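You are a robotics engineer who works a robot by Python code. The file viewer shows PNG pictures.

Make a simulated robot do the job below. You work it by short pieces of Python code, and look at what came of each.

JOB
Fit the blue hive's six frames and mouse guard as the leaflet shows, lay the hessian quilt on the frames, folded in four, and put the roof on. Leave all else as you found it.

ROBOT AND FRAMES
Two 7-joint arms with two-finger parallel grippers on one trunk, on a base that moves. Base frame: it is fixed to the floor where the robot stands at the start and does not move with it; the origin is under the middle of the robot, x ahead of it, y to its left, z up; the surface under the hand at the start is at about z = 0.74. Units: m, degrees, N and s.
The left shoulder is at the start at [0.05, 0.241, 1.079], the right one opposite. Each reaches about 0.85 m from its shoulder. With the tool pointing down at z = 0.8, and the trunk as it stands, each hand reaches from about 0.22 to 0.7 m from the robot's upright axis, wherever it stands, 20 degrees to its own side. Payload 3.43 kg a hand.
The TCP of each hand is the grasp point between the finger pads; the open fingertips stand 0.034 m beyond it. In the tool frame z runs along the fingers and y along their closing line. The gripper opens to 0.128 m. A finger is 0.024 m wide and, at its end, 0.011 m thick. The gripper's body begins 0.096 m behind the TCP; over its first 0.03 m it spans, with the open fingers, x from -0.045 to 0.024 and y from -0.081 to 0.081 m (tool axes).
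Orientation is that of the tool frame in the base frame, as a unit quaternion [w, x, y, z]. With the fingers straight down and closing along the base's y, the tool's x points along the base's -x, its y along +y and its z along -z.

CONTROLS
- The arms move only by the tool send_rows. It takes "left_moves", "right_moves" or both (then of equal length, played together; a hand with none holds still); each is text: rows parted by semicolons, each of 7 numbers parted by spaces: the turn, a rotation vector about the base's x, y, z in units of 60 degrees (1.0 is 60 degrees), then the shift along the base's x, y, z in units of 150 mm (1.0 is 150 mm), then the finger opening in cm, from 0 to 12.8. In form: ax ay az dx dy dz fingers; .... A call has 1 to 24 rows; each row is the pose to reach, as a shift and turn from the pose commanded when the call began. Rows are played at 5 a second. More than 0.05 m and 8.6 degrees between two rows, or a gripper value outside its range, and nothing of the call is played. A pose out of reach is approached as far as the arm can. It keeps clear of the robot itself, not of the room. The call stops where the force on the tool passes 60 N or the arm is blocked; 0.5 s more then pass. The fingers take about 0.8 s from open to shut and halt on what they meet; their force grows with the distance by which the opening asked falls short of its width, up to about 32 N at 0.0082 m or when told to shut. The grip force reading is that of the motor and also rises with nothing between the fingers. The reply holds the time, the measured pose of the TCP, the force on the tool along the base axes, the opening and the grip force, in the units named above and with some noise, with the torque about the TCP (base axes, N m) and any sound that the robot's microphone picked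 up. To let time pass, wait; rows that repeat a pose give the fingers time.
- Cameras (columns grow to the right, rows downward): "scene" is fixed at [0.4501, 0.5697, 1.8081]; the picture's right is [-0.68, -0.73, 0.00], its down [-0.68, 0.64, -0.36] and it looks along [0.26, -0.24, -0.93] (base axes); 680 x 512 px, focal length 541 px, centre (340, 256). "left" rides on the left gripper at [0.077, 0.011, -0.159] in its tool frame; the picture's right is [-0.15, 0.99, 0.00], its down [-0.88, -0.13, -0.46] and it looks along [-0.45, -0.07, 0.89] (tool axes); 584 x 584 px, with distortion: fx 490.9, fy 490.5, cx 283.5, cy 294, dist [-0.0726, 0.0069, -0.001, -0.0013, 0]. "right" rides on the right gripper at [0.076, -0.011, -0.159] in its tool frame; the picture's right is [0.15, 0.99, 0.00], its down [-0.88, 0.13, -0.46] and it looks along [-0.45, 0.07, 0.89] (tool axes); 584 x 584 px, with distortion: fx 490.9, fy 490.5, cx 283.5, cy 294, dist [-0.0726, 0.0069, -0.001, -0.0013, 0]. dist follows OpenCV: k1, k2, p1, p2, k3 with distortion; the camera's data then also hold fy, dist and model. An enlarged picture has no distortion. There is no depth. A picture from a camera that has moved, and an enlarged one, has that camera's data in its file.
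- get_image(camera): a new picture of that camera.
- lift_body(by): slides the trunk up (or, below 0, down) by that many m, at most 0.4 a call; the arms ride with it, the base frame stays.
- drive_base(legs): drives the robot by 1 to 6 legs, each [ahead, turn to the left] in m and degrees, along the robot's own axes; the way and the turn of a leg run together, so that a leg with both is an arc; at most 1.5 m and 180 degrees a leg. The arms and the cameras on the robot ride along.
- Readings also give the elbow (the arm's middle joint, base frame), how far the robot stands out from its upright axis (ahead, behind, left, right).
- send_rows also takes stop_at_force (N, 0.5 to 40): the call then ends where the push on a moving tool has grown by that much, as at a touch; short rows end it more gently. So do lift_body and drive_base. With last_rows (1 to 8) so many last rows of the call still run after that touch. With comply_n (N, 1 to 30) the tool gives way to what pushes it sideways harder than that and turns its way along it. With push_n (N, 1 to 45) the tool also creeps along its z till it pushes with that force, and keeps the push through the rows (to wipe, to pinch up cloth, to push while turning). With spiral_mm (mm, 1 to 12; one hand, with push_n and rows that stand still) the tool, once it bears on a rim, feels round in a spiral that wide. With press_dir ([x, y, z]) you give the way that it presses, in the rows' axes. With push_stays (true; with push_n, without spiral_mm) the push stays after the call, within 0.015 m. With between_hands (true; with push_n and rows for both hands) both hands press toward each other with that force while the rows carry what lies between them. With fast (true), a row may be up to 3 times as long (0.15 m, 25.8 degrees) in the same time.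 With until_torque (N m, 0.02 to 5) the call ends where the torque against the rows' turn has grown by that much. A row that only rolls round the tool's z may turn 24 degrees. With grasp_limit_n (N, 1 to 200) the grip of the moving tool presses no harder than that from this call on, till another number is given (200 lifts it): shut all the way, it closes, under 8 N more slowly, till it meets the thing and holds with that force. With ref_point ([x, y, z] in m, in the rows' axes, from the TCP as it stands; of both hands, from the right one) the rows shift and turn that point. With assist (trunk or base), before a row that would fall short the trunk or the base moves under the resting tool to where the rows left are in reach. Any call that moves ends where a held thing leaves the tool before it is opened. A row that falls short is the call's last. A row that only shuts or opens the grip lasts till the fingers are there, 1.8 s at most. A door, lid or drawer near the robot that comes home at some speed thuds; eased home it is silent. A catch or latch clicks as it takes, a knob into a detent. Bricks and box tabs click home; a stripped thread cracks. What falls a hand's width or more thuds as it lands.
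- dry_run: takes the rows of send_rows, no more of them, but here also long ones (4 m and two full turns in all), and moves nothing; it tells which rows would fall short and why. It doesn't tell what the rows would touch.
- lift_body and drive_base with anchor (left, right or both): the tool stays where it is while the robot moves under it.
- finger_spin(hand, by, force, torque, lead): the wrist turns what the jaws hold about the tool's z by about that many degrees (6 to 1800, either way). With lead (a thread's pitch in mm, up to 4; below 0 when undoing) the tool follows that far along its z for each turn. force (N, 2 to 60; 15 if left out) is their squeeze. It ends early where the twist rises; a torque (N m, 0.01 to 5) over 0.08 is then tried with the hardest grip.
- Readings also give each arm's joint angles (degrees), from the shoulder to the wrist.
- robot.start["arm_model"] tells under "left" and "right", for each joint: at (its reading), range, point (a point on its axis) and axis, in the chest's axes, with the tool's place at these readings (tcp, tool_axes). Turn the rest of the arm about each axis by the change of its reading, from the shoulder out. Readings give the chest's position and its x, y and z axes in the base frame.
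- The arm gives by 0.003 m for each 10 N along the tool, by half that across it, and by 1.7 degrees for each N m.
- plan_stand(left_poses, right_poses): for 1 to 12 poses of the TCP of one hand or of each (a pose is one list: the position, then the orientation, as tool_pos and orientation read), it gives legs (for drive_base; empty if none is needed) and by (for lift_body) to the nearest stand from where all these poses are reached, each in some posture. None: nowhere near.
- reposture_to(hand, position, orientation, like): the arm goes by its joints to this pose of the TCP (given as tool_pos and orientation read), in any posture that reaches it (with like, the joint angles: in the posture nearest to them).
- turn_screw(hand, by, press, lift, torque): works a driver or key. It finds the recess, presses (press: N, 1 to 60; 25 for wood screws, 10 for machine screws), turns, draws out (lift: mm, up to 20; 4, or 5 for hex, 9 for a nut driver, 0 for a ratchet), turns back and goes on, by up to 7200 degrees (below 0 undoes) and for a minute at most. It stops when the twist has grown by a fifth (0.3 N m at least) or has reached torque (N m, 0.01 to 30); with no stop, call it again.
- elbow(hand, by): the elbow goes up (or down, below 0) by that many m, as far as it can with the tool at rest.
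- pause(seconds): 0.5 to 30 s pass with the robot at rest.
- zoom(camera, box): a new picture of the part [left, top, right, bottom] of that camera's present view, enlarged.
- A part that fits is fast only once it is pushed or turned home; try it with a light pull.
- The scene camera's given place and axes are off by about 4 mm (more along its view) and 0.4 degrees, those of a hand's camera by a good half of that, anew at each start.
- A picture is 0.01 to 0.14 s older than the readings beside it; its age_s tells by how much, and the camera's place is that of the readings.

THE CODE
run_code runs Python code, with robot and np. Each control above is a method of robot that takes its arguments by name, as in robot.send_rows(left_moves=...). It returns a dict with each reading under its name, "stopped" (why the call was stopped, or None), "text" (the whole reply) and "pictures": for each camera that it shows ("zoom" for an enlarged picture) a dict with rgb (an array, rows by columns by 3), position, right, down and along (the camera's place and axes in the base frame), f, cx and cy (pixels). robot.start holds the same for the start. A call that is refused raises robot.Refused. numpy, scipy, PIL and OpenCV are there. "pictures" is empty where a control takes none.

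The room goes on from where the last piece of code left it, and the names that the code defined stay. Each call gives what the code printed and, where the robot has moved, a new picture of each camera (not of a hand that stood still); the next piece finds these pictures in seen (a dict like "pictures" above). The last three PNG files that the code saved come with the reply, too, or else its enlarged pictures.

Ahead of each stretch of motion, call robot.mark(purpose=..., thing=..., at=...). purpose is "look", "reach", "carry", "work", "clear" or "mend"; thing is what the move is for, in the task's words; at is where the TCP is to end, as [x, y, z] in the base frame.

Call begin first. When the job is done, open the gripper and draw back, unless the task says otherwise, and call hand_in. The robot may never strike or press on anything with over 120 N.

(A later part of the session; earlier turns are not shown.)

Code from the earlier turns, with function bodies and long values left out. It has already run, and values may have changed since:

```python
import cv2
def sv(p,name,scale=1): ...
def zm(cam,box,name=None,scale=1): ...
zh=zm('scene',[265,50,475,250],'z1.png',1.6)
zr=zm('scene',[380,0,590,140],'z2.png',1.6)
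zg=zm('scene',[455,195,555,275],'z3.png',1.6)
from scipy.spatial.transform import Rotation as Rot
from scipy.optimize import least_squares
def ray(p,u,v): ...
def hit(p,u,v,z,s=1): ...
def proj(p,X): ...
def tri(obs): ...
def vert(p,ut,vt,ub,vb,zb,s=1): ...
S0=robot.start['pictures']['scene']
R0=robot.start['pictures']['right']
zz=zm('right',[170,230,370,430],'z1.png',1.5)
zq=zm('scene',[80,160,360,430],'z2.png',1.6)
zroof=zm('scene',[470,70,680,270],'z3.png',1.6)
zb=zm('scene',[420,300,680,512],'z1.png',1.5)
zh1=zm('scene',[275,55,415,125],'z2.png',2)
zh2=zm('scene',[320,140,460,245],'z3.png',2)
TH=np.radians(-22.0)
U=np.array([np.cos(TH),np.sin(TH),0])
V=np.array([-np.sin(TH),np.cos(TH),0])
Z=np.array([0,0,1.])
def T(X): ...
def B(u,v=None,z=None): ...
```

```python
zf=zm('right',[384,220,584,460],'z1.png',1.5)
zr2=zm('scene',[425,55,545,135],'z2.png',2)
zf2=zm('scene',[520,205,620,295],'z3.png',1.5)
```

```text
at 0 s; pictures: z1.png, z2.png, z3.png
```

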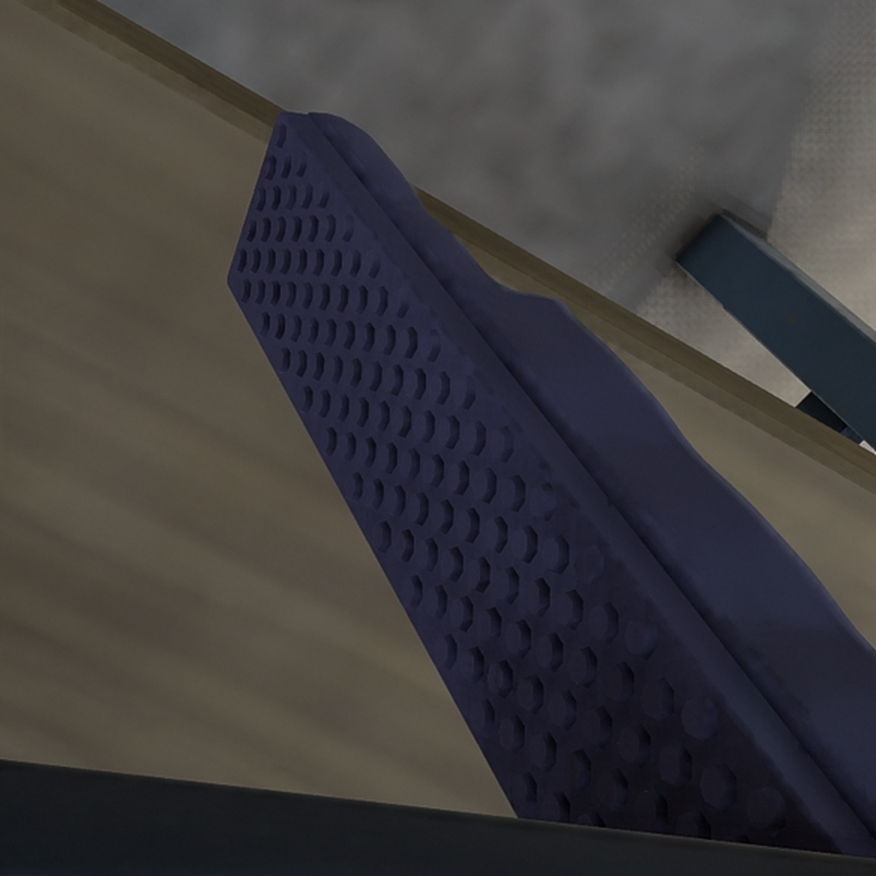

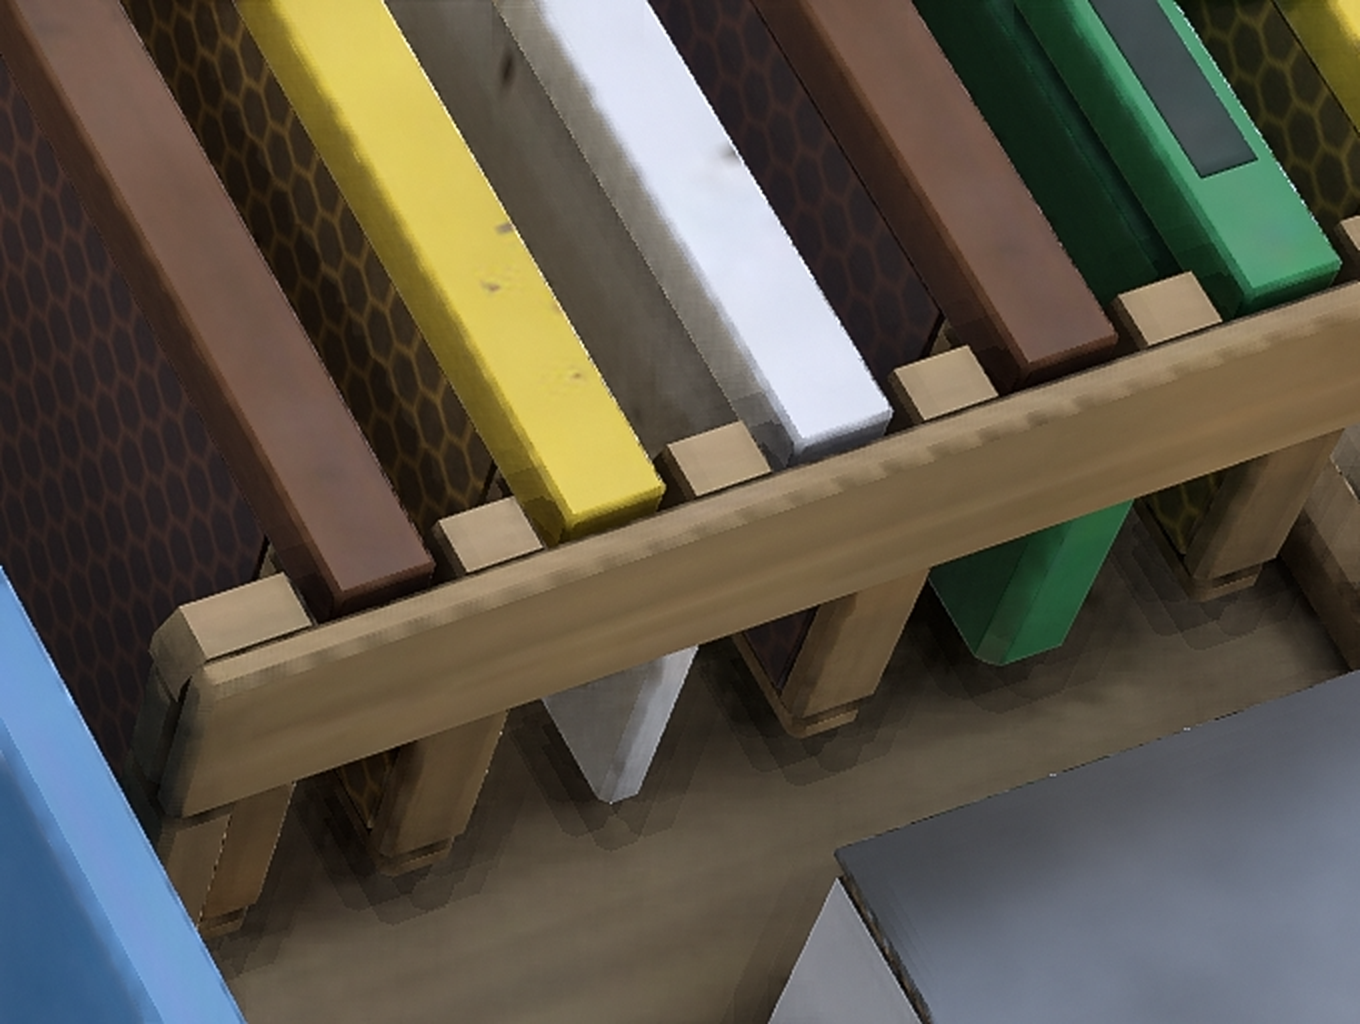

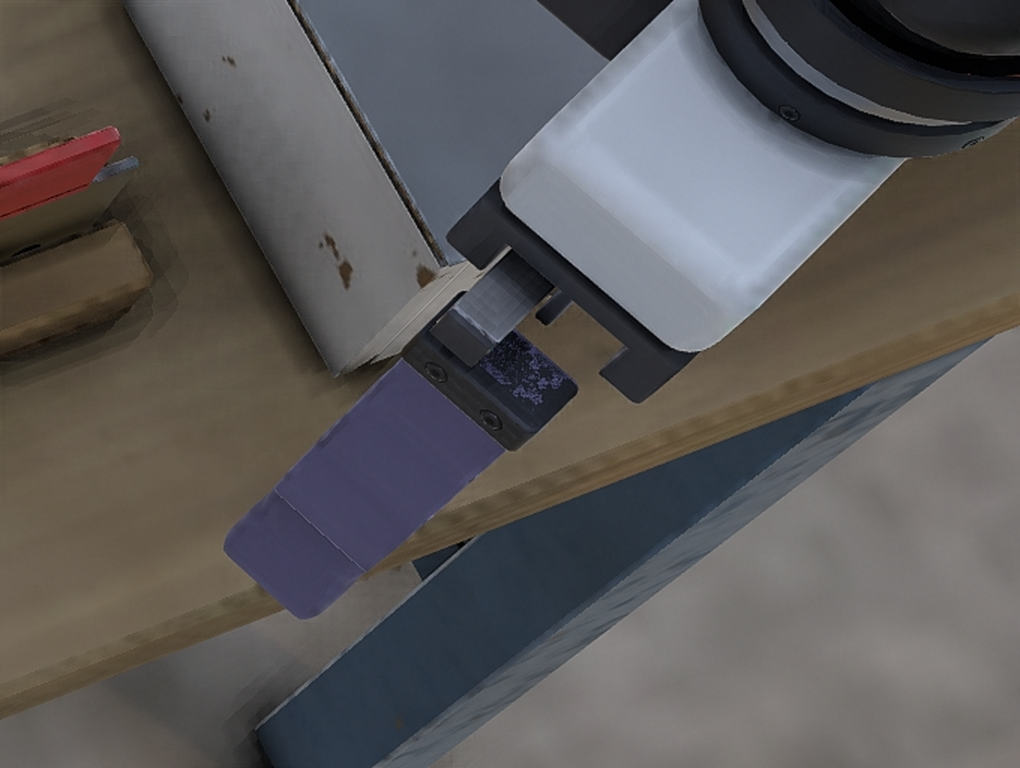

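```python
def q2R(q): return Rot.from_quat([q[1],q[2],q[3],q[0]])
def R2q(R): q=R.as_quat(); return [float(q[3]),float(q[0]),float(q[1]),float(q[2])]
st=robot.start
Rr=q2R(st['right_orientation']); Pr=np.array(st['right_tool_pos'])
def toolhit(p,u,v,axis,val,R,P,s=1):
    o,d=ray(p,u/s,v/s); o=R.inv().apply(o-P); d=R.inv().apply(d); return o+d*(val-o[axis])/d[axis]
for q in [(281,113),(228,283)]: print('tip',toolhit(zf,*q,1,0.064,Rr,Pr,1.5),toolhit(zf,*q,2,0.034,Rr,Pr,1.5))
for q in [(281,113),(325,113),(365,130),(430,215),(500,288),(560,300),(690,445),(800,565),(600,520),(830,830)]: print(q,toolhit(zf,*q,0,0.012,Rr,Pr,1.5))
for a,b in [((335,597),(433,567)),((569,515),(663,487)),((797,441),(893,411)),((1028,366),(1119,337)),((1250,290),(1341,262))]:
    print(T(hit(zr2,*a,.90,2)),T(hit(zr2,*b,.90,2)))
def ori(yaw=0,tilt=0,roll=0):
    # yaw about z from the table's forward; tilt: fingers lean forward; roll about the forward axis
    return Rot.from_euler('z',np.degrees(TH)+yaw,degrees=True)*Rot.from_euler('x',roll,degrees=True)*Rot.from_euler('y',-tilt,degrees=True)*q2R([0,0,1,0])
print(ori(0,20).apply([0,0,1]))
def pose(u,v,z,R): return [float(x) for x in B(u,v,z)]+R2q(R)
for tl in (0,10,20,30):
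    ps=[pose(.852,.011,.92,ori(0,tl)),pose(.852,.011,1.11,ori(0,tl)),pose(.852,.236,1.11,ori(0,tl)),pose(.757,.52,1.11,ori(0,tl)),pose(.757,.52,.92,ori(0,tl))]
    r=robot.plan_stand(right_poses=ps); print(tl,r['text'])
```

```text
tip [0.0087 0.064  0.0371] [0.0098 0.0628 0.034 ]
tip [-0.0147  0.064   0.037 ] [-0.0133  0.0628  0.034 ]
(281, 113) [0.012  0.0603 0.0277]
(325, 113) [0.012  0.0662 0.0299]
(365, 130) [0.012  0.0698 0.026 ]
(430, 215) [0.012  0.0691 0.003 ]
(500, 288) [ 0.012   0.0701 -0.0128]
(560, 300) [ 0.012   0.0757 -0.0137]
(690, 445) [ 0.012   0.0757 -0.0387]
(800, 565) [ 0.012   0.076  -0.0547]
(600, 520) [ 0.012   0.0619 -0.052 ]
(830, 830) [ 0.012   0.0616 -0.0829]
[0.7522 0.2383 0.9   ] [0.7517 0.2193 0.9   ]
[0.7531 0.1917 0.9   ] [0.7525 0.1734 0.9   ]
[0.7528 0.1464 0.9   ] [0.7525 0.1274 0.9   ]
[0.7525 0.1001 0.9   ] [0.7523 0.0817 0.9   ]
[0.7531 0.0546 0.9   ] [0.7526 0.0362 0.9   ]
[ 0.3171 -0.1281 -0.9397]
0 legs: [[0.0, 18.4], [0.2372, 0.0], [0.0, 41.6]]
by: 0.1
10 legs: [[0.0, 18.4], [0.2372, 0.0], [0.0, 41.6]]
by: 0.1
20 legs: [[0.0, 45.0], [0.3182, 0.0], [0.0, -15.0]]
by: 0.1
30 legs: [[0.0, 45.0], [0.4243, 0.0], [0.0, -45.0]]
by: 0.1
at 0 s; pictures: scene
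```

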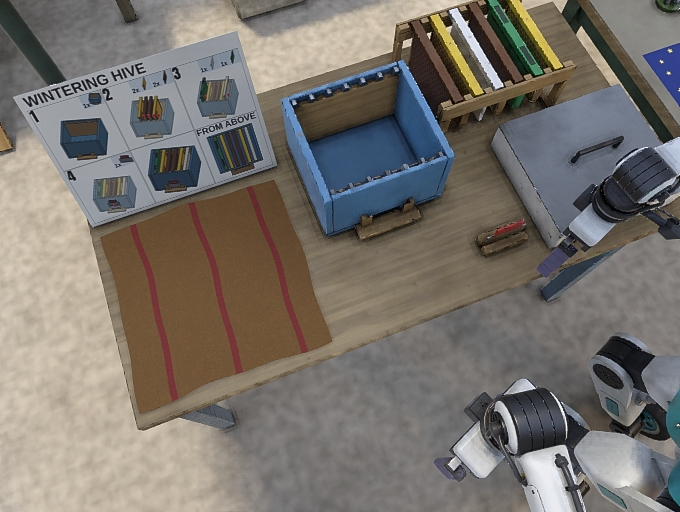

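```python
AM=robot.start['arm_model']
def fk(h,q):
    m=AM[h]; R=np.eye(3); t=np.zeros(3); pts=[]
    for i in range(7):
        a=np.array(m['axis'][i]); a/=np.linalg.norm(a); p=np.array(m['point'][i])
        pts.append(R@p+t)
        Ri=Rot.from_rotvec(a*np.radians(q[i]-m['at'][i])).as_matrix()
        t=t+R@(p-Ri@p); R=R@Ri
    return R@np.array(m['tcp'])+t, R@np.array(m['tool_axes']).T, pts
def ik(h,P,Rm,q0,w=0.0005):
    rg=np.array(AM[h]['range']); q0=np.clip(np.array(q0,float),rg[:,0]+3.1,rg[:,1]-3.1)
    def f(q):
        p,R,_=fk(h,q); return np.r_[(p-P)*10,Rot.from_matrix(R@Rm.T).as_rotvec()*2,(q-q0)*w*0.1]
    s=least_squares(f,q0,bounds=(rg[:,0]+3,rg[:,1]-3),max_nfev=60)
    p,R,pts=fk(h,s.x)
    return s.x,np.linalg.norm(p-P),np.degrees(np.linalg.norm(Rot.from_matrix(R@Rm.T).as_rotvec())),pts
def test(h,stand,zc,poses,q0):
    u,v,hd=stand; Rb=Rot.from_euler('z',np.degrees(TH)+hd,degrees=True); C=B(u,v,zc); q=q0
    for (pu,pv,pz,R) in poses:
        q,e,a,pts=ik(h,Rb.inv().apply(B(pu,pv,pz)-C),(Rb.inv()*R).as_matrix(),q)
        print('  ',(pu,pv,pz),np.round(q),round(e,4),round(a,1),'elbow',T(Rb.apply(pts[3])+C).round(2))
qr=st['right_joint angles']; ql=st['left_joint angles']
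for stand,tl in [((.16,.40,20),15),((.17,.36,25),10),((.18,.36,35),0)]:
    print(stand,tl)
    R=ori(0,tl)
    test('right',stand,1.22,[(.852,.236,1.0,R),(.852,.236,.92,R),(.852,.011,.92,R),(.852,.011,1.10,R),(.757,.52,1.10,R),(.757,.52,.92,R),(.757,.33,.92,R),(.48,.22,.85,ori(0,35)),(.61,.428,.85,ori(0,35)),(.577,-.022,.86,ori(90,0)),(.757,.428,1.05,ori(90,0))],qr)
print('leaflet top',[ (z,T(hit(S0,234,32,z))) for z in (.95,1.0,1.05)])
```

```text
(0.16, 0.4, 20) 15
   (0.852, 0.236, 1.0) [  86.   52.  -82.   77. -104.   83. -136.] 0.0 0.0 elbow [0.56 0.04 1.21]
   (0.852, 0.236, 0.92) [  78.   51.  -85.   75. -107.   74. -134.] 0.0 0.0 elbow [0.56 0.04 1.18]
   (0.852, 0.011, 0.92) [  75.   71.  -82.   64.  -95.   67. -166.] 0.0 0.0 elbow [ 0.5  -0.04  1.19]
   (0.852, 0.011, 1.1) [  96.   69.  -77.   62. -100.   93. -168.] 0.0 0.0 elbow [ 0.51 -0.03  1.24]
   (0.757, 0.52, 1.1) [  97.   13.  -80.   66. -103.   99. -110.] 0.0 0.0 elbow [0.59 0.25 1.26]
   (0.757, 0.52, 0.92) [  80.   15.  -88.   68. -113.   82. -105.] 0.0 0.0 elbow [0.59 0.24 1.17]
   (0.757, 0.33, 0.92) [  79.   48.  -87.   97. -112.   80. -110.] 0.0 0.0 elbow [0.57 0.06 1.18]
   (0.48, 0.22, 0.85) [  73.   31. -144.  141. -161.  108.  -26.] 0.0367 10.7 elbow [0.58 0.14 1.12]
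   (0.61, 0.428, 0.85) [  85.   23. -121.  118. -141.   84.  -50.] 0.0 0.0 elbow [0.6  0.19 1.18]
   (0.577, -0.022, 0.86) [ -42.  140.  -42.  111. -161.  -15. -143.] 0.0 0.0 elbow [0.51 0.05 1.38]
   (0.757, 0.428, 1.05) [ -41.  144.   12.  107. -161.  -14. -109.] 0.0513 42.8 elbow [0.52 0.08 1.4 ]
(0.17, 0.36, 25) 10
   (0.852, 0.236, 1.0) [  85.   54.  -80.   78. -101.   89. -132.] 0.0 0.0 elbow [0.6  0.03 1.21]
   (0.852, 0.236, 0.92) [  77.   54.  -83.   77. -104.   79. -131.] 0.0 0.0 elbow [0.59 0.03 1.18]
   (0.852, 0.011, 0.92) [  74.   76.  -81.   71.  -95.   72. -160.] 0.0 0.0 elbow [ 0.52 -0.07  1.2 ]
   (0.852, 0.011, 1.1) [  95.   74.  -74.   68. -100.  100. -163.] 0.0 0.0 elbow [ 0.54 -0.06  1.23]
   (0.757, 0.52, 1.1) [  96.   12.  -77.   60. -102.  102. -109.] 0.0 0.0 elbow [0.61 0.25 1.26]
   (0.757, 0.52, 0.92) [  79.   14.  -84.   64. -110.   85. -106.] 0.0 0.0 elbow [0.61 0.24 1.17]
   (0.757, 0.33, 0.92) [  76.   49.  -84.   96. -109.   84. -108.] 0.0 0.0 elbow [0.6  0.05 1.17]
   (0.48, 0.22, 0.85) [  69.   26. -144.  141. -161.  112.  -18.] 0.0375 7.0 elbow [0.6  0.16 1.1 ]
   (0.61, 0.428, 0.85) [  81.   22. -117.  116. -140.   90.  -49.] 0.0 0.0 elbow [0.62 0.19 1.16]
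   (0.577, -0.022, 0.86) [ -36.  138.  -46.  120. -161.   -8. -143.] 0.0 0.0 elbow [0.54 0.02 1.39]
   (0.757, 0.428, 1.05) [ -39.  144.   10.  108. -161.  -15. -104.] 0.0494 42.0 elbow [0.55 0.07 1.4 ]
(0.18, 0.36, 35) 0
   (0.852, 0.236, 1.0) [  84.   68.  -78.   79.  -93.   95. -134.] 0.0 0.0 elbow [0.63 0.04 1.21]
   (0.852, 0.236, 0.92) [  75.   68.  -82.   78.  -94.   84. -135.] 0.0 0.0 elbow [0.63 0.04 1.19]
   (0.852, 0.011, 0.92) [  72.   88.  -84.   68.  -86.   79. -165.] 0.0 0.0 elbow [ 0.56 -0.04  1.21]
   (0.852, 0.011, 1.1) [  94.   85.  -70.   64. -100.  111. -167.] 0.0 0.0 elbow [ 0.57 -0.03  1.23]
   (0.757, 0.52, 1.1) [  96.   28.  -78.   68.  -91.  106. -105.] 0.0 0.0 elbow [0.66 0.25 1.25]
   (0.757, 0.52, 0.92) [  79.   30.  -84.   71.  -99.   88. -105.] 0.0 0.0 elbow [0.66 0.23 1.17]
   (0.757, 0.33, 0.92) [  76.   64.  -84.   99.  -97.   85. -110.] 0.0 0.0 elbow [0.64 0.06 1.19]
   (0.48, 0.22, 0.85) [  67.   23. -144.  141. -147.  112.   -3.] 0.0475 10.9 elbow [0.64 0.25 1.09]
   (0.61, 0.428, 0.85) [  85.   28. -125.  125. -139.   91.  -35.] 0.0 0.0 elbow [0.66 0.24 1.19]
   (0.577, -0.022, 0.86) [ -16.  129.  -72.  122. -161.   -5. -153.] 0.0 0.0 elbow [0.55 0.02 1.39]
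   (0.757, 0.428, 1.05) [ -30.  144.   -5.  111. -161.  -21. -100.] 0.0406 36.1 elbow [0.58 0.12 1.43]
leaflet top [(0.95, array([1.0361, 0.6047, 0.95  ])), (1.0, array([0.9876, 0.6101, 1.    ])), (1.05, array([0.9391, 0.6155, 1.05  ]))]
at 0 s; pictures: none, as the robot has not moved
```

```python
def hitu(p,x,y,u,s=1):
    o,d=ray(p,x/s,y/s); return T(o+d*(u-o@U)/(d@U))
def hitv(p,x,y,v,s=1):
    o,d=ray(p,x/s,y/s); return T(o+d*(v-o@V)/(d@V))
print('wall foot',hitu(zh2,130,893,.635,2),hitu(zh2,1125,535,.636,2))
for q in [(410,848),(503,815),(805,706),(898,673),(400,962),(980,745),(343,825),(920,625)]: print(q,T(hit(zh2,*q,.75,2)))
print([T(x) for x in vert(zh2,412,770,410,848,.75,2)],[T(x) for x in vert(zh2,508,740,503,815,.75,2)],[T(x) for x in vert(zh2,820,628,805,706,.75,2)])
print('handle',[T(x) for x in vert(zroof,676,340,650,375,.811,1.6)],[T(x) for x in vert(zroof,853,274,822,315,.811,1.6)])
print('tab',T([0.5491,0.0504,0.828]),T([0.5271,-0.0022,0.831]),'plate',T([0.556,0.0642,0.7995]),T([0.5221,-0.0157,0.8047]))
zgd=zm('scene',[345,190,430,245],'z1.png',2)
```

```text
wall foot [0.635  0.5456 0.754 ] [0.636  0.3068 0.7551]
(410, 848) [0.6246 0.4838 0.75  ]
(503, 815) [0.6246 0.4617 0.75  ]
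(805, 706) [0.625 0.389 0.75 ]
(898, 673) [0.625  0.3665 0.75  ]
(400, 962) [0.6002 0.4959 0.75  ]
(980, 745) [0.6023 0.3567 0.75  ]
(343, 825) [0.635  0.4955 0.75  ]
(920, 625) [0.6341 0.3571 0.75  ]
[array([0.6246, 0.4838, 0.75  ]), array([0.6251, 0.4848, 0.7906])] [array([0.6246, 0.4617, 0.75  ]), array([0.6251, 0.4626, 0.7886])] [array([0.625, 0.389, 0.75 ]), array([0.6256, 0.3898, 0.7884])]
handle [array([0.5805, 0.0242, 0.811 ]), array([0.5809, 0.0244, 0.8443])] [array([ 0.5797, -0.0775,  0.811 ]), array([ 0.5813, -0.0767,  0.8472])]
tab [0.4902 0.2524 0.828 ] [0.4895 0.1954 0.831 ] plate [0.4915 0.2678 0.7995] [0.49   0.181  0.8047]
at 0 s; pictures: z1.png
```

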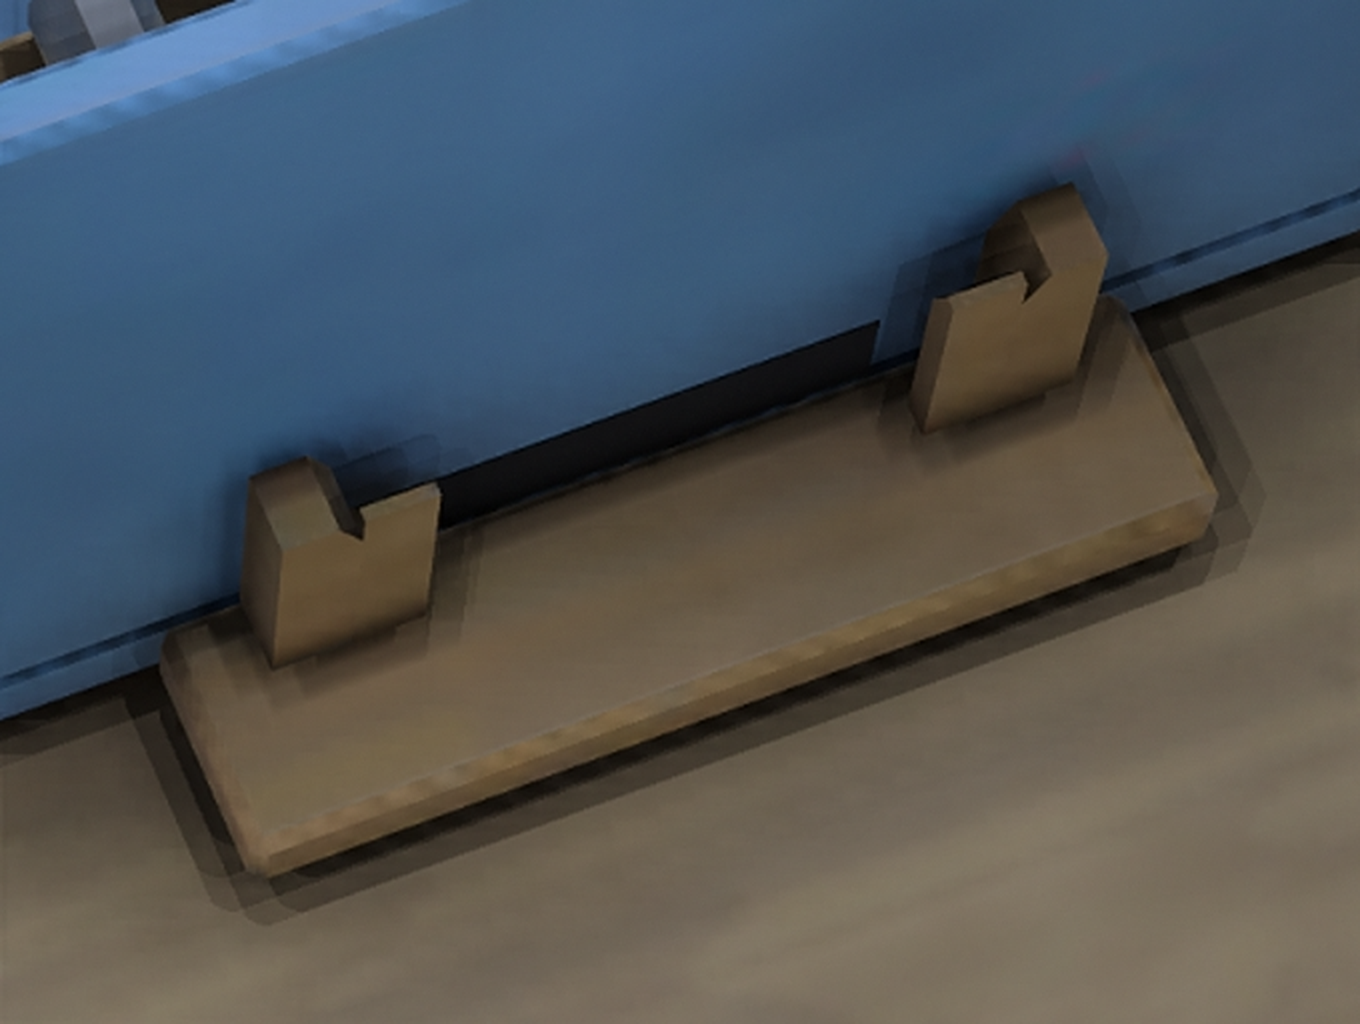

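```python
def ikm(h,P,Rm,q0):
    rg=np.array(AM[h]['range']); mid=rg.mean(1); half=(rg[:,1]-rg[:,0])/2
    q0=np.clip(np.array(q0,float),rg[:,0]+1.1,rg[:,1]-1.1)
    def f(q):
        p,R,_=fk(h,q); return np.r_[(p-P)*30,Rot.from_matrix(R@Rm.T).as_rotvec()*6,0.03*((q-mid)/half)**6,(q-q0)*5e-5]
    s=least_squares(f,q0,bounds=(rg[:,0]+1,rg[:,1]-1),max_nfev=60)
    p,R,pts=fk(h,s.x)
    return s.x,np.linalg.norm(p-P),np.degrees(np.linalg.norm(Rot.from_matrix(R@Rm.T).as_rotvec())),pts
def test(h,stand,zc,poses,q0):
    u,v,hd=stand; Rb=Rot.from_euler('z',np.degrees(TH)+hd,degrees=True); C=B(u,v,zc); q=q0
    for (pu,pv,pz,R) in poses:
        q,e,a,pts=ikm(h,Rb.inv().apply(B(pu,pv,pz)-C),(Rb.inv()*R).as_matrix(),q)
        print('  ',(pu,pv,pz),np.round(q),round(e,4),round(a,1),'elbow',T(Rb.apply(pts[3])+C).round(2))
for stand,tl in [((.15,.38,10),15),((.15,.36,15),12),((.14,.36,20),10)]:
    print(stand,tl)
    R=ori(0,tl)
    test('right',stand,1.21,[(.852,.236,1.0,R),(.852,.236,.92,R),(.852,.011,.92,R),(.852,.011,1.10,R),(.757,.52,1.10,R),(.757,.52,.92,R),(.757,.33,.92,R),(.475,.224,.84,ori(0,10)),(.475,.224,.90,ori(0,10)),(.615,.428,.85,ori(0,10))],qr)
```

```text
(0.15, 0.38, 10) 15
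   (0.852, 0.236, 1.0) [  95.   29.  -96.   56.  -94.   77. -142.] 0.0 0.0 elbow [0.54 0.07 1.23]
   (0.852, 0.236, 0.92) [  87.   28.  -97.   55.  -97.   70. -141.] 0.0 0.0 elbow [0.54 0.07 1.19]
   (0.852, 0.011, 0.92) [  85.   48.  -93.   49.  -91.   68. -168.] 0.0 0.0 elbow [ 0.5  -0.03  1.19]
   (0.852, 0.011, 1.1) [ 104.   46.  -94.   45.  -90.   87. -171.] 0.0003 0.1 elbow [ 0.5  -0.02  1.27]
   (0.757, 0.52, 1.1) [ 105.  -13.  -96.   32.  -87.   89. -126.] 0.0 0.0 elbow [0.51 0.29 1.28]
   (0.757, 0.52, 0.92) [  85.  -10.  -94.   39. -104.   76. -119.] 0.0 0.0 elbow [0.52 0.28 1.18]
   (0.757, 0.33, 0.92) [  88.   28.  -98.   80. -104.   74. -114.] 0.0 0.0 elbow [0.54 0.08 1.2 ]
   (0.475, 0.224, 0.84) [  68.   58. -103.  140. -132.   81.  -82.] 0.0 0.0 elbow [ 0.45 -0.07  1.14]
   (0.475, 0.224, 0.9) [ 100.   54. -122.  143. -114.   73.  -77.] 0.0055 1.6 elbow [ 0.47 -0.05  1.23]
   (0.615, 0.428, 0.85) [  81.   16. -102.   92. -110.   76.  -89.] 0.0 0.0 elbow [0.55 0.14 1.16]
(0.15, 0.36, 15) 12
   (0.852, 0.236, 1.0) [  95.   34.  -97.   59.  -92.   80. -139.] 0.0 0.0 elbow [0.56 0.06 1.23]
   (0.852, 0.236, 0.92) [  87.   33.  -96.   58.  -96.   73. -139.] 0.0 0.0 elbow [0.56 0.06 1.19]
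   (0.852, 0.011, 0.92) [  85.   55.  -93.   55.  -91.   71. -165.] 0.0 0.0 elbow [ 0.51 -0.04  1.19]
   (0.852, 0.011, 1.1) [ 108.   52.  -99.   50.  -87.   89. -168.] 0.0 0.0 elbow [ 0.51 -0.03  1.27]
   (0.757, 0.52, 1.1) [ 105.  -10.  -99.   30.  -82.   90. -125.] 0.0 0.0 elbow [0.52 0.29 1.29]
   (0.757, 0.52, 0.92) [  85.   -7.  -95.   38. -100.   78. -119.] 0.0 0.0 elbow [0.54 0.27 1.18]
   (0.757, 0.33, 0.92) [  88.   32.  -98.   81. -101.   76. -113.] 0.0 0.0 elbow [0.56 0.07 1.2 ]
   (0.475, 0.224, 0.84) [  67.   59. -104.  142. -134.   82.  -76.] 0.0 0.0 elbow [ 0.48 -0.07  1.14]
   (0.475, 0.224, 0.9) [ 109.   50. -132.  143. -112.   68.  -70.] 0.0114 3.5 elbow [ 0.52 -0.03  1.27]
   (0.615, 0.428, 0.85) [  85.   18. -107.   94. -107.   72.  -84.] 0.0 0.0 elbow [0.57 0.14 1.18]
(0.14, 0.36, 20) 10
   (0.852, 0.236, 1.0) [  96.   40.  -97.   60.  -91.   82. -140.] 0.0 0.0 elbow [0.57 0.06 1.23]
   (0.852, 0.236, 0.92) [  87.   40.  -96.   59.  -95.   74. -140.] 0.0 0.0 elbow [0.57 0.06 1.19]
   (0.852, 0.011, 0.92) [  84.   61.  -91.   54.  -91.   73. -166.] 0.0 0.0 elbow [ 0.52 -0.04  1.19]
   (0.852, 0.011, 1.1) [ 111.   57. -102.   49.  -87.   92. -169.] 0.0 0.0 elbow [ 0.52 -0.02  1.27]
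   (0.757, 0.52, 1.1) [ 107.   -2. -103.   36.  -77.   90. -123.] 0.0 0.0 elbow [0.54 0.28 1.3 ]
   (0.757, 0.52, 0.92) [  87.    1.  -97.   43.  -96.   78. -117.] 0.0 0.0 elbow [0.56 0.27 1.19]
   (0.757, 0.33, 0.92) [  88.   38.  -98.   83. -100.   77. -114.] 0.0 0.0 elbow [0.57 0.07 1.2 ]
   (0.475, 0.224, 0.84) [  76.   64. -115.  143. -134.   77.  -72.] 0.0029 0.7 elbow [ 0.5  -0.05  1.17]
   (0.475, 0.224, 0.9) [ 113.   55. -137.  143. -110.   67.  -72.] 0.0168 5.2 elbow [ 0.52 -0.02  1.27]
   (0.615, 0.428, 0.85) [  87.   24. -110.   98. -106.   71.  -81.] 0.0 0.0 elbow [0.58 0.15 1.19]
at 0 s; pictures: none, as the robot has not moved
```

```python
from scipy.spatial.transform import Slerp
CMD={}; LAST={'r':robot.start}
def sync(r,hands=('left','right')):
    for h in hands:
        w=CMD[h][2] if h in CMD else 12.8
        CMD[h]=[np.array(r[h+'_tool_pos'],float),q2R(r[h+'_orientation']),w]
    LAST['r']=r
sync(robot.start)
def ypr(R):
    M=(Rot.from_euler('z',-np.degrees(TH),degrees=True)*R*q2R([0,0,1,0]).inv()); a=M.as_euler('ZXY',degrees=True); return np.round([a[0],-a[2],a[1]],1)
def show(r,hands=('right',)):
    print('t',r['t'],'stopped',r['stopped'],[l for l in r['text'].split('\n') if 'sound' in l.lower() or 'heard' in l.lower()])
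    for h in hands:
        print(' ',h,T(r[h+'_tool_pos']),'yaw,tilt,roll',ypr(q2R(r[h+'_orientation'])),'w',r[h+'_width'],'gf',r[h+'_gripper_force'],'F',T(r[h+'_force']).round(1),'M',T(r[h+'_wrist_torque']).round(2),'q',r[h+'_joint angles'])
def drive(legs,**kw):
    r=robot.drive_base(legs=legs,**kw); sync(r); x,y,hd=r['robot x, y, heading']
    print('base',T([x,y,0])[:2],hd-np.degrees(TH),'stopped',r['stopped'],'stands out',r['stands out']); return r
robot.mark(purpose='reach',thing='yellow frame',at=[float(x) for x in B(.852,.183,.92)])
r=robot.lift_body(by=0.13); sync(r); print(r['text'])
x,y,hd=r['robot x, y, heading']; G=B(.15,.36,0); d=G[:2]-[x,y]; a=np.degrees(np.arctan2(d[1],d[0]))
r=drive([[0,float(a-hd)],[float(np.linalg.norm(d)),0],[0,float(12+np.degrees(TH)-a)]])
print(r['text'])
```

```text
t: 2.2
left_tool_pos: [0.3433, 0.3978, 1.0969]
left_orientation: [0.0, -0.001, 1.0, 0.0]
left_force: [-0.3, 0.7, -0.1]
left_wrist_torque: [0.03, 0.01, 0.01]
left_width: 0.1281
left_gripper_force: 0.0
left_joint angles: [-3.1, 109.1, 16.1, 116.5, 112.7, -92.4, 30.2]
left_elbow: [0.0764, 0.5314, 1.3114]
right_tool_pos: [0.4404, 0.0175, 1.0454]
right_orientation: [0.0, 0.0, 1.0, 0.0]
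right_force: [0.3, 0.1, 0.0]
right_wrist_torque: [-0.01, 0.01, 0.01]
right_width: 0.1279
right_gripper_force: 0.1
right_joint angles: [90.7, 8.0, -77.6, 86.1, -90.2, 102.5, -101.9]
right_elbow: [0.3612, -0.2628, 1.2168]
trunk travel left (down, up): [-0.38, 0.021]
robot x, y, heading: [-0.002, -0.0007, -0.1]
stands out: [0.485, 0.28, 0.603, 0.325]
chest position: [-0.0006, 0.0002, 1.2079]
chest axes: [[1.0, 0.0, -0.0002], [0.0, 1.0, 0.0], [0.0002, 0.0, 1.0]]
base [0.1395 0.3477] 14.3 stopped None stands out [0.485, 0.28, 0.603, 0.325]
t: 9.3
left_tool_pos: [0.6547, 0.6125, 1.0974]
left_orientation: [0.0, 0.069, 0.998, 0.0]
left_force: [0.2, -0.1, -0.9]
left_wrist_torque: [0.02, 0.01, -0.04]
left_width: 0.1281
left_gripper_force: 0.1
left_joint angles: [-3.0, 109.1, 16.1, 116.5, 112.7, -92.4, 30.3]
left_elbow: [0.4078, 0.7826, 1.3099]
right_tool_pos: [0.6983, 0.2223, 1.046]
right_orientation: [0.0, 0.07, 0.998, 0.0]
right_force: [0.6, 0.0, -0.2]
right_wrist_torque: [-0.01, -0.03, 0.01]
right_width: 0.1279
right_gripper_force: 0.0
right_joint angles: [90.8, 8.0, -77.5, 86.0, -90.1, 102.6, -102.0]
right_elbow: [0.5821, -0.0477, 1.2167]
trunk travel left (down, up): [-0.379, 0.022]
robot x, y, heading: [0.2596, 0.2701, -7.7]
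stands out: [0.485, 0.28, 0.603, 0.325]
chest position: [0.26, 0.2654, 1.2067]
chest axes: [[0.9903, -0.139, 0.0], [0.139, 0.9903, 0.0001], [0.0, -0.0001, 1.0]]
at 9 s; pictures: scene, right, left
```

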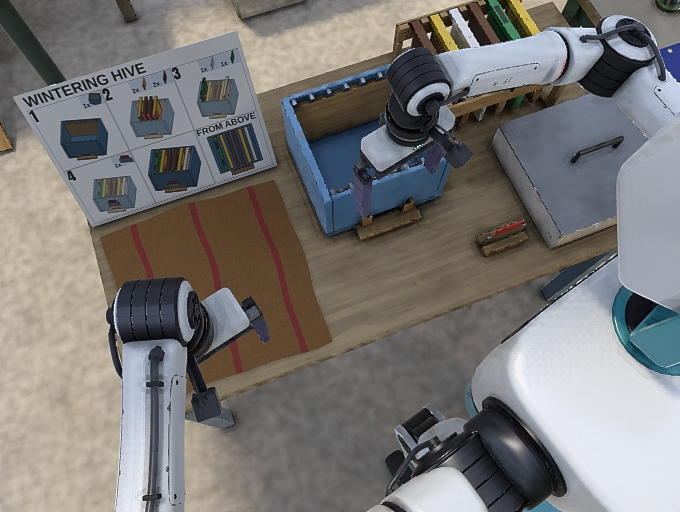

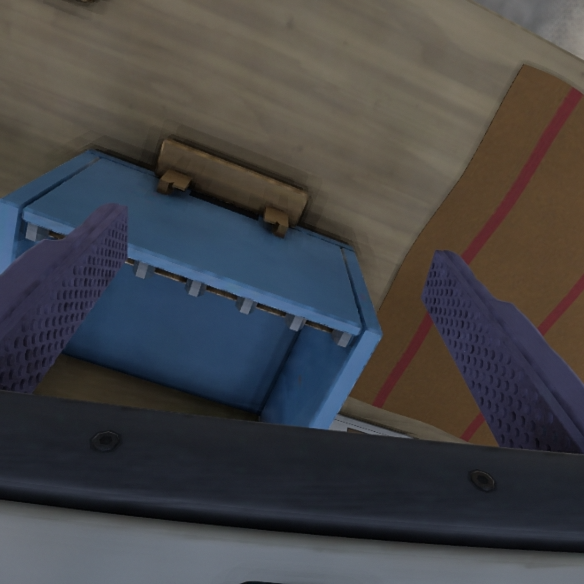

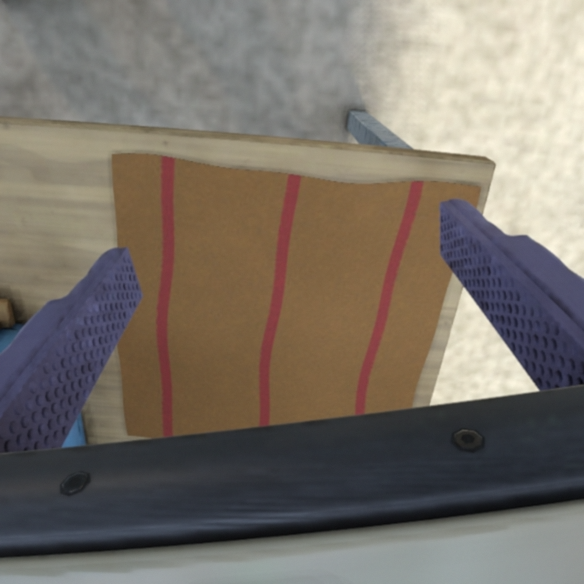

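```python
R1=seen['right'];L1=seen['left'];S1=seen['scene']
a1=zm('right',[200,180,400,380],'z1.png',2)
a2=zm('right',[0,120,200,320],'z2.png',2)
a3=zm('scene',[340,130,460,230],'z3.png',2)
```

```text
at 9 s; pictures: z1.png, z2.png, z3.png
```

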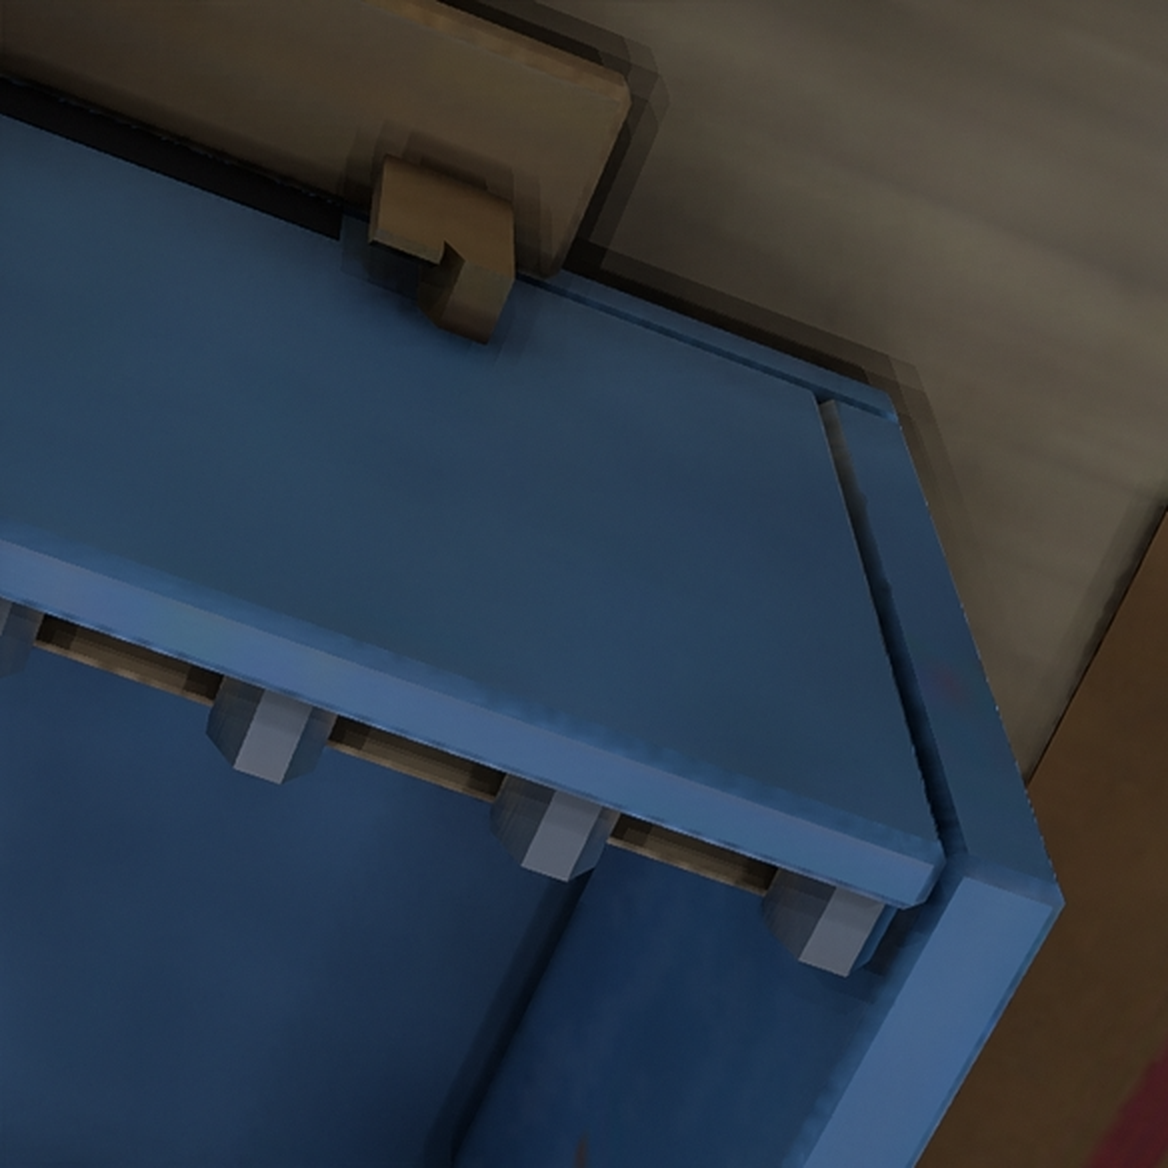

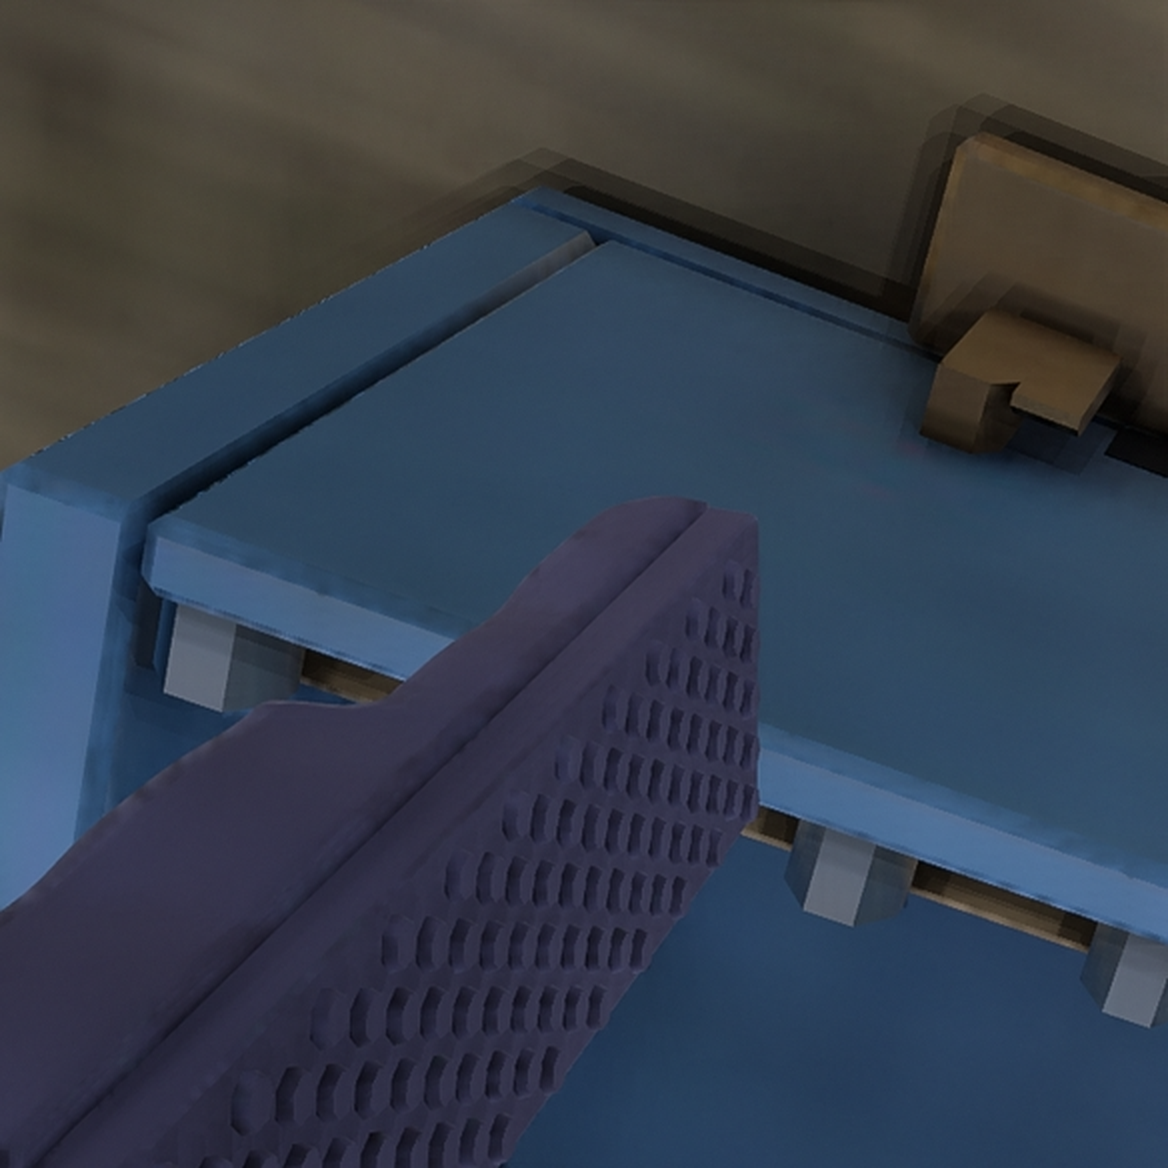

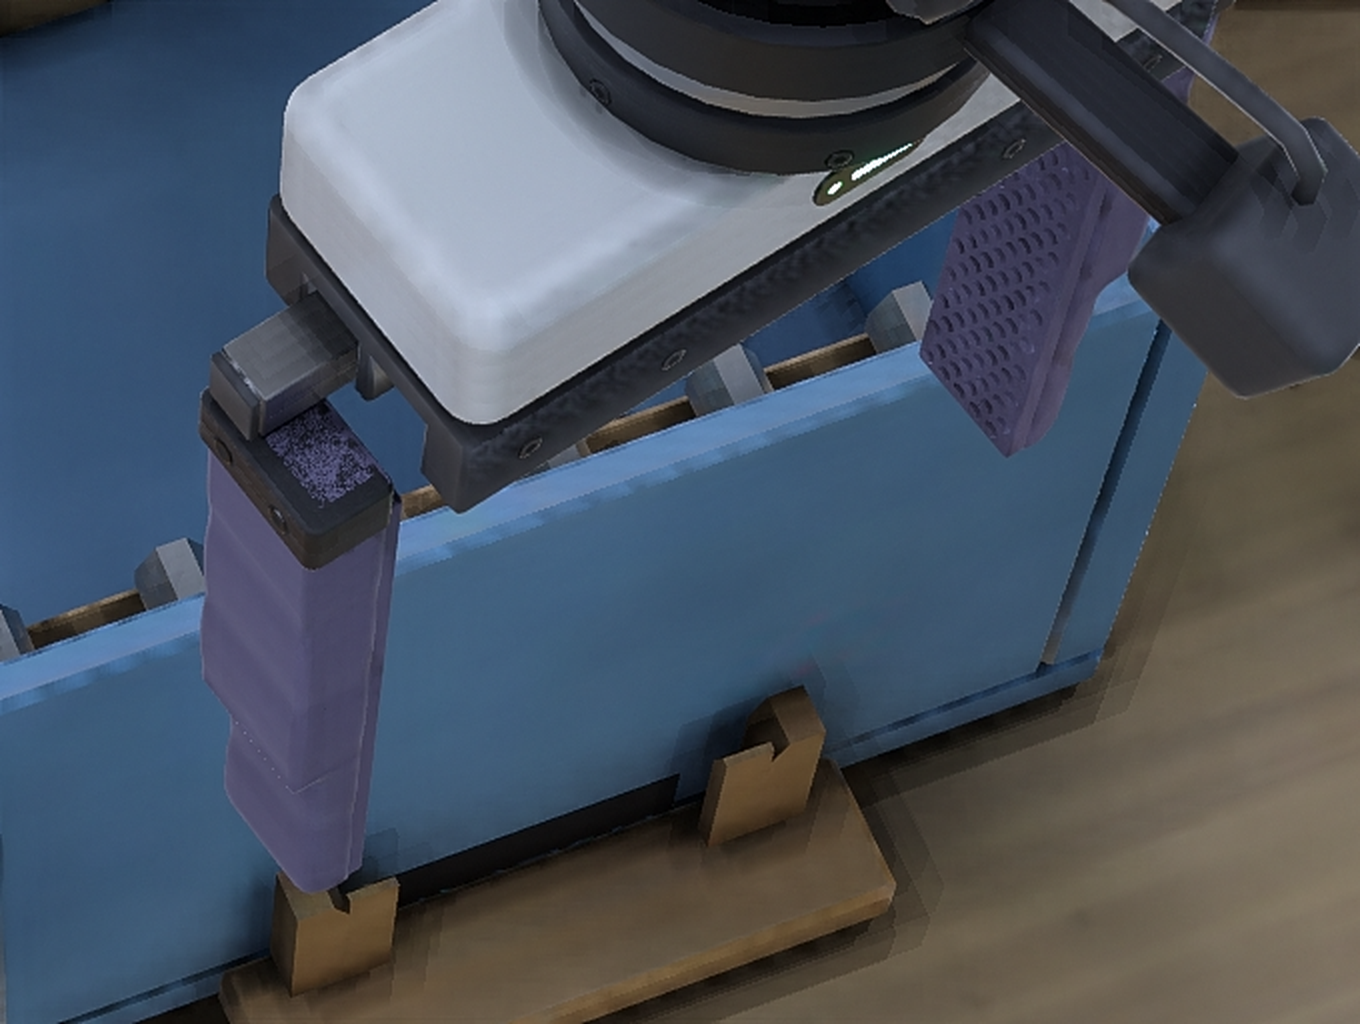

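```python
OBS=[]  # (cam, pic, u, v, name, tool pose or None)
def ob(cam,p,s,d,tool=None):
    for n,(u,v) in d.items(): OBS.append((cam,p,(u+.5)/s-.5,(v+.5)/s-.5,n,tool))
def tp(r,h='right'): return (np.array(r[h+'_tool_pos']),q2R(r[h+'_orientation']))
ob('scene',zh2,2,{'f0':(117,480),'f1':(292,420),'f2':(470,357),'f3':(647,295),'f4':(820,235),'f5':(993,175),'f6':(1166,114),'wL':(126,893),'wR':(1125,535),'gLt':(412,770),'gLi':(508,740),'gRi':(820,628),'gRt':(914,600),'gLb':(503,815),'gRb':(805,706),'cFL':(47,603)})
ob('right',a1,2,{'f0':(823,969),'f1':(545,875),'f2':(258,776),'wL':(824,398),'gLt':(515,278),'gLi':(370,238),'gLb':(387,155),'cFL':(1062,905)})
ob('right',a2,2,{'f3':(1128,1021),'f4':(828,918),'f6':(193,703),'wR':(600,238),'gRt':(942,367),'gRi':(1080,427),'gRb':(1120,355)})
t1=tp(LAST['r'])
ob('scene',a3,2,{'@Rfa':(1008,457),'@Rfb':(920,355)},t1)
ob('right',a2,2,{'@Rfa':(757,517),'@Rfb':(759,815)},t1)
ob('scene',zg,1.6,{'tabL':(472,368),'tabR':(741,272),'plL':(360,448),'plR':(763,300)})
ob('right',zz,1.5,{'tabL':(613,680),'tabR':(256,522),'plL':(682,614),'plR':(186,380)})
ob('scene',zq,1.6,{'qNR':(886,548),'qFR':(708,60)})
ob('right',R1,1,{'qNR':(524,64)})
ob('left',L1,1,{'qNR':(111,154),'qFR':(127,435)})
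ob('scene',zq,1.6,{'s1':(801,583),'s2':(603,646),'s3':(408,727)})
ob('left',L1,1,{'s1':(168,156.5),'s2':(294,175.5),'s3':(417,181.5)})
ob('right',R1,1,{'s1':(576,91)})
PRI={'@Rfa':([.012,-.064,.034],[.0015,.0015,.002]),'@Rfb':([-.012,-.064,.034],[.0015,.0015,.002])}
CAL={c:np.zeros(6) for c in ('scene','right','left')}
def corr(p,c):
    x=CAL[c] if isinstance(c,str) else c
    M=np.array([p['right'],p['down'],p['along']]).T
    M2=M@Rot.from_rotvec(x[3:]).as_matrix(); q=dict(p); q['position']=np.array(p['position'])+M@x[:3]
    q['right'],q['down'],q['along']=M2.T; return q
PTS={}
def bundle(verbose=True):
    names=sorted({o[4] for o in OBS}); X0=[]
    for n in names:
        if n in PRI: X0.append(PRI[n][0])
        elif n in PTS: X0.append(PTS[n])
        else: X0.append(tri([(o[1],o[2],o[3]) for o in OBS if o[4]==n])[0])
    cams=['scene','right','left']; sig={'scene':[.004,.004,.006]+[.005]*3,'right':[.002]*3+[.003]*3,'left':[.002]*3+[.003]*3}
    def f(x,out=False):
        res=[];cache={}
        P=dict(zip(names,x[18:].reshape(-1,3)))
        for c,p,u,v,n,tool in OBS:
            if id(p) not in cache: cache[id(p)]=corr(p,x[6*cams.index(c):6*cams.index(c)+6])
            q=cache[id(p)]; X=P[n] if n[0]!='@' else tool[0]+tool[1].apply(P[n])
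            dist=np.linalg.norm(X-q['position']); e=(proj(q,X)-[u,v])/q['f']*dist
            s=np.hypot(.0006,0.7*dist/q['f']); res+=list(e/s)
            if out and np.linalg.norm(e)>.0015: print('  big',c,n,e)
        for i,c in enumerate(cams): res+=list(x[6*i:6*i+6]/sig[c])
        for n in PRI:
            if n in P: res+=list((P[n]-PRI[n][0])/PRI[n][1])
        return np.array(res)
    s=least_squares(f,np.r_[np.concatenate([CAL[c] for c in cams]),np.ravel(X0)],loss='soft_l1',f_scale=2,x_scale=.001,max_nfev=15)
    f(s.x,True)
    for i,c in enumerate(cams): CAL[c]=s.x[6*i:6*i+6]; print(c,CAL[c][:3],np.degrees(CAL[c][3:]))
    for n,X in zip(names,s.x[18:].reshape(-1,3)):
        PTS[n]=X
        if verbose: print(n,T(X) if n[0]!='@' else X)
bundle()
```

```text
big scene f6 [-0.002  -0.0005]
  big right f6 [-0.0003 -0.0019]
scene [-0.0032  0.001  -0.0036] [-0.1274 -0.3525 -0.4456]
right [ 0.0017 -0.0025 -0.0004] [0.0239 0.0599 0.0931]
left [ 0.0005 -0.0003  0.0014] [0.0408 0.0057 0.1067]
@Rfa [ 0.0114 -0.0649  0.0331]
@Rfb [-0.0121 -0.0648  0.0333]
cFL [0.6332 0.5724 0.9114]
f0 [0.6541 0.5504 0.909 ]
f1 [0.6556 0.5138 0.907 ]
f2 [0.6561 0.4765 0.907 ]
f3 [0.656  0.4394 0.9082]
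f4 [0.6576 0.4019 0.906 ]
f5 [0.188  0.7116 1.8409]
f6 [0.6848 0.308  0.8564]
gLb [0.622  0.4751 0.7598]
gLi [0.6252 0.4746 0.7923]
gLt [0.6224 0.4971 0.7972]
gRb [0.6237 0.4021 0.7569]
gRi [0.6251 0.4026 0.7942]
gRt [0.6248 0.3806 0.7924]
plL [0.4961 0.2731 0.7875]
plR [0.4968 0.1832 0.7886]
qFR [0.8031 0.6365 0.7467]
qNR [0.4195 0.6385 0.742 ]
s1 [0.418  0.6977 0.7384]
s2 [0.4173 0.8281 0.7716]
s3 [0.4203 0.9639 0.7327]
tabL [0.4952 0.2574 0.8164]
tabR [0.496  0.1984 0.8167]
wL [0.6336 0.5585 0.7592]
wR [0.6353 0.3209 0.7627]
at 9 s; pictures: none, as the robot has not moved
```

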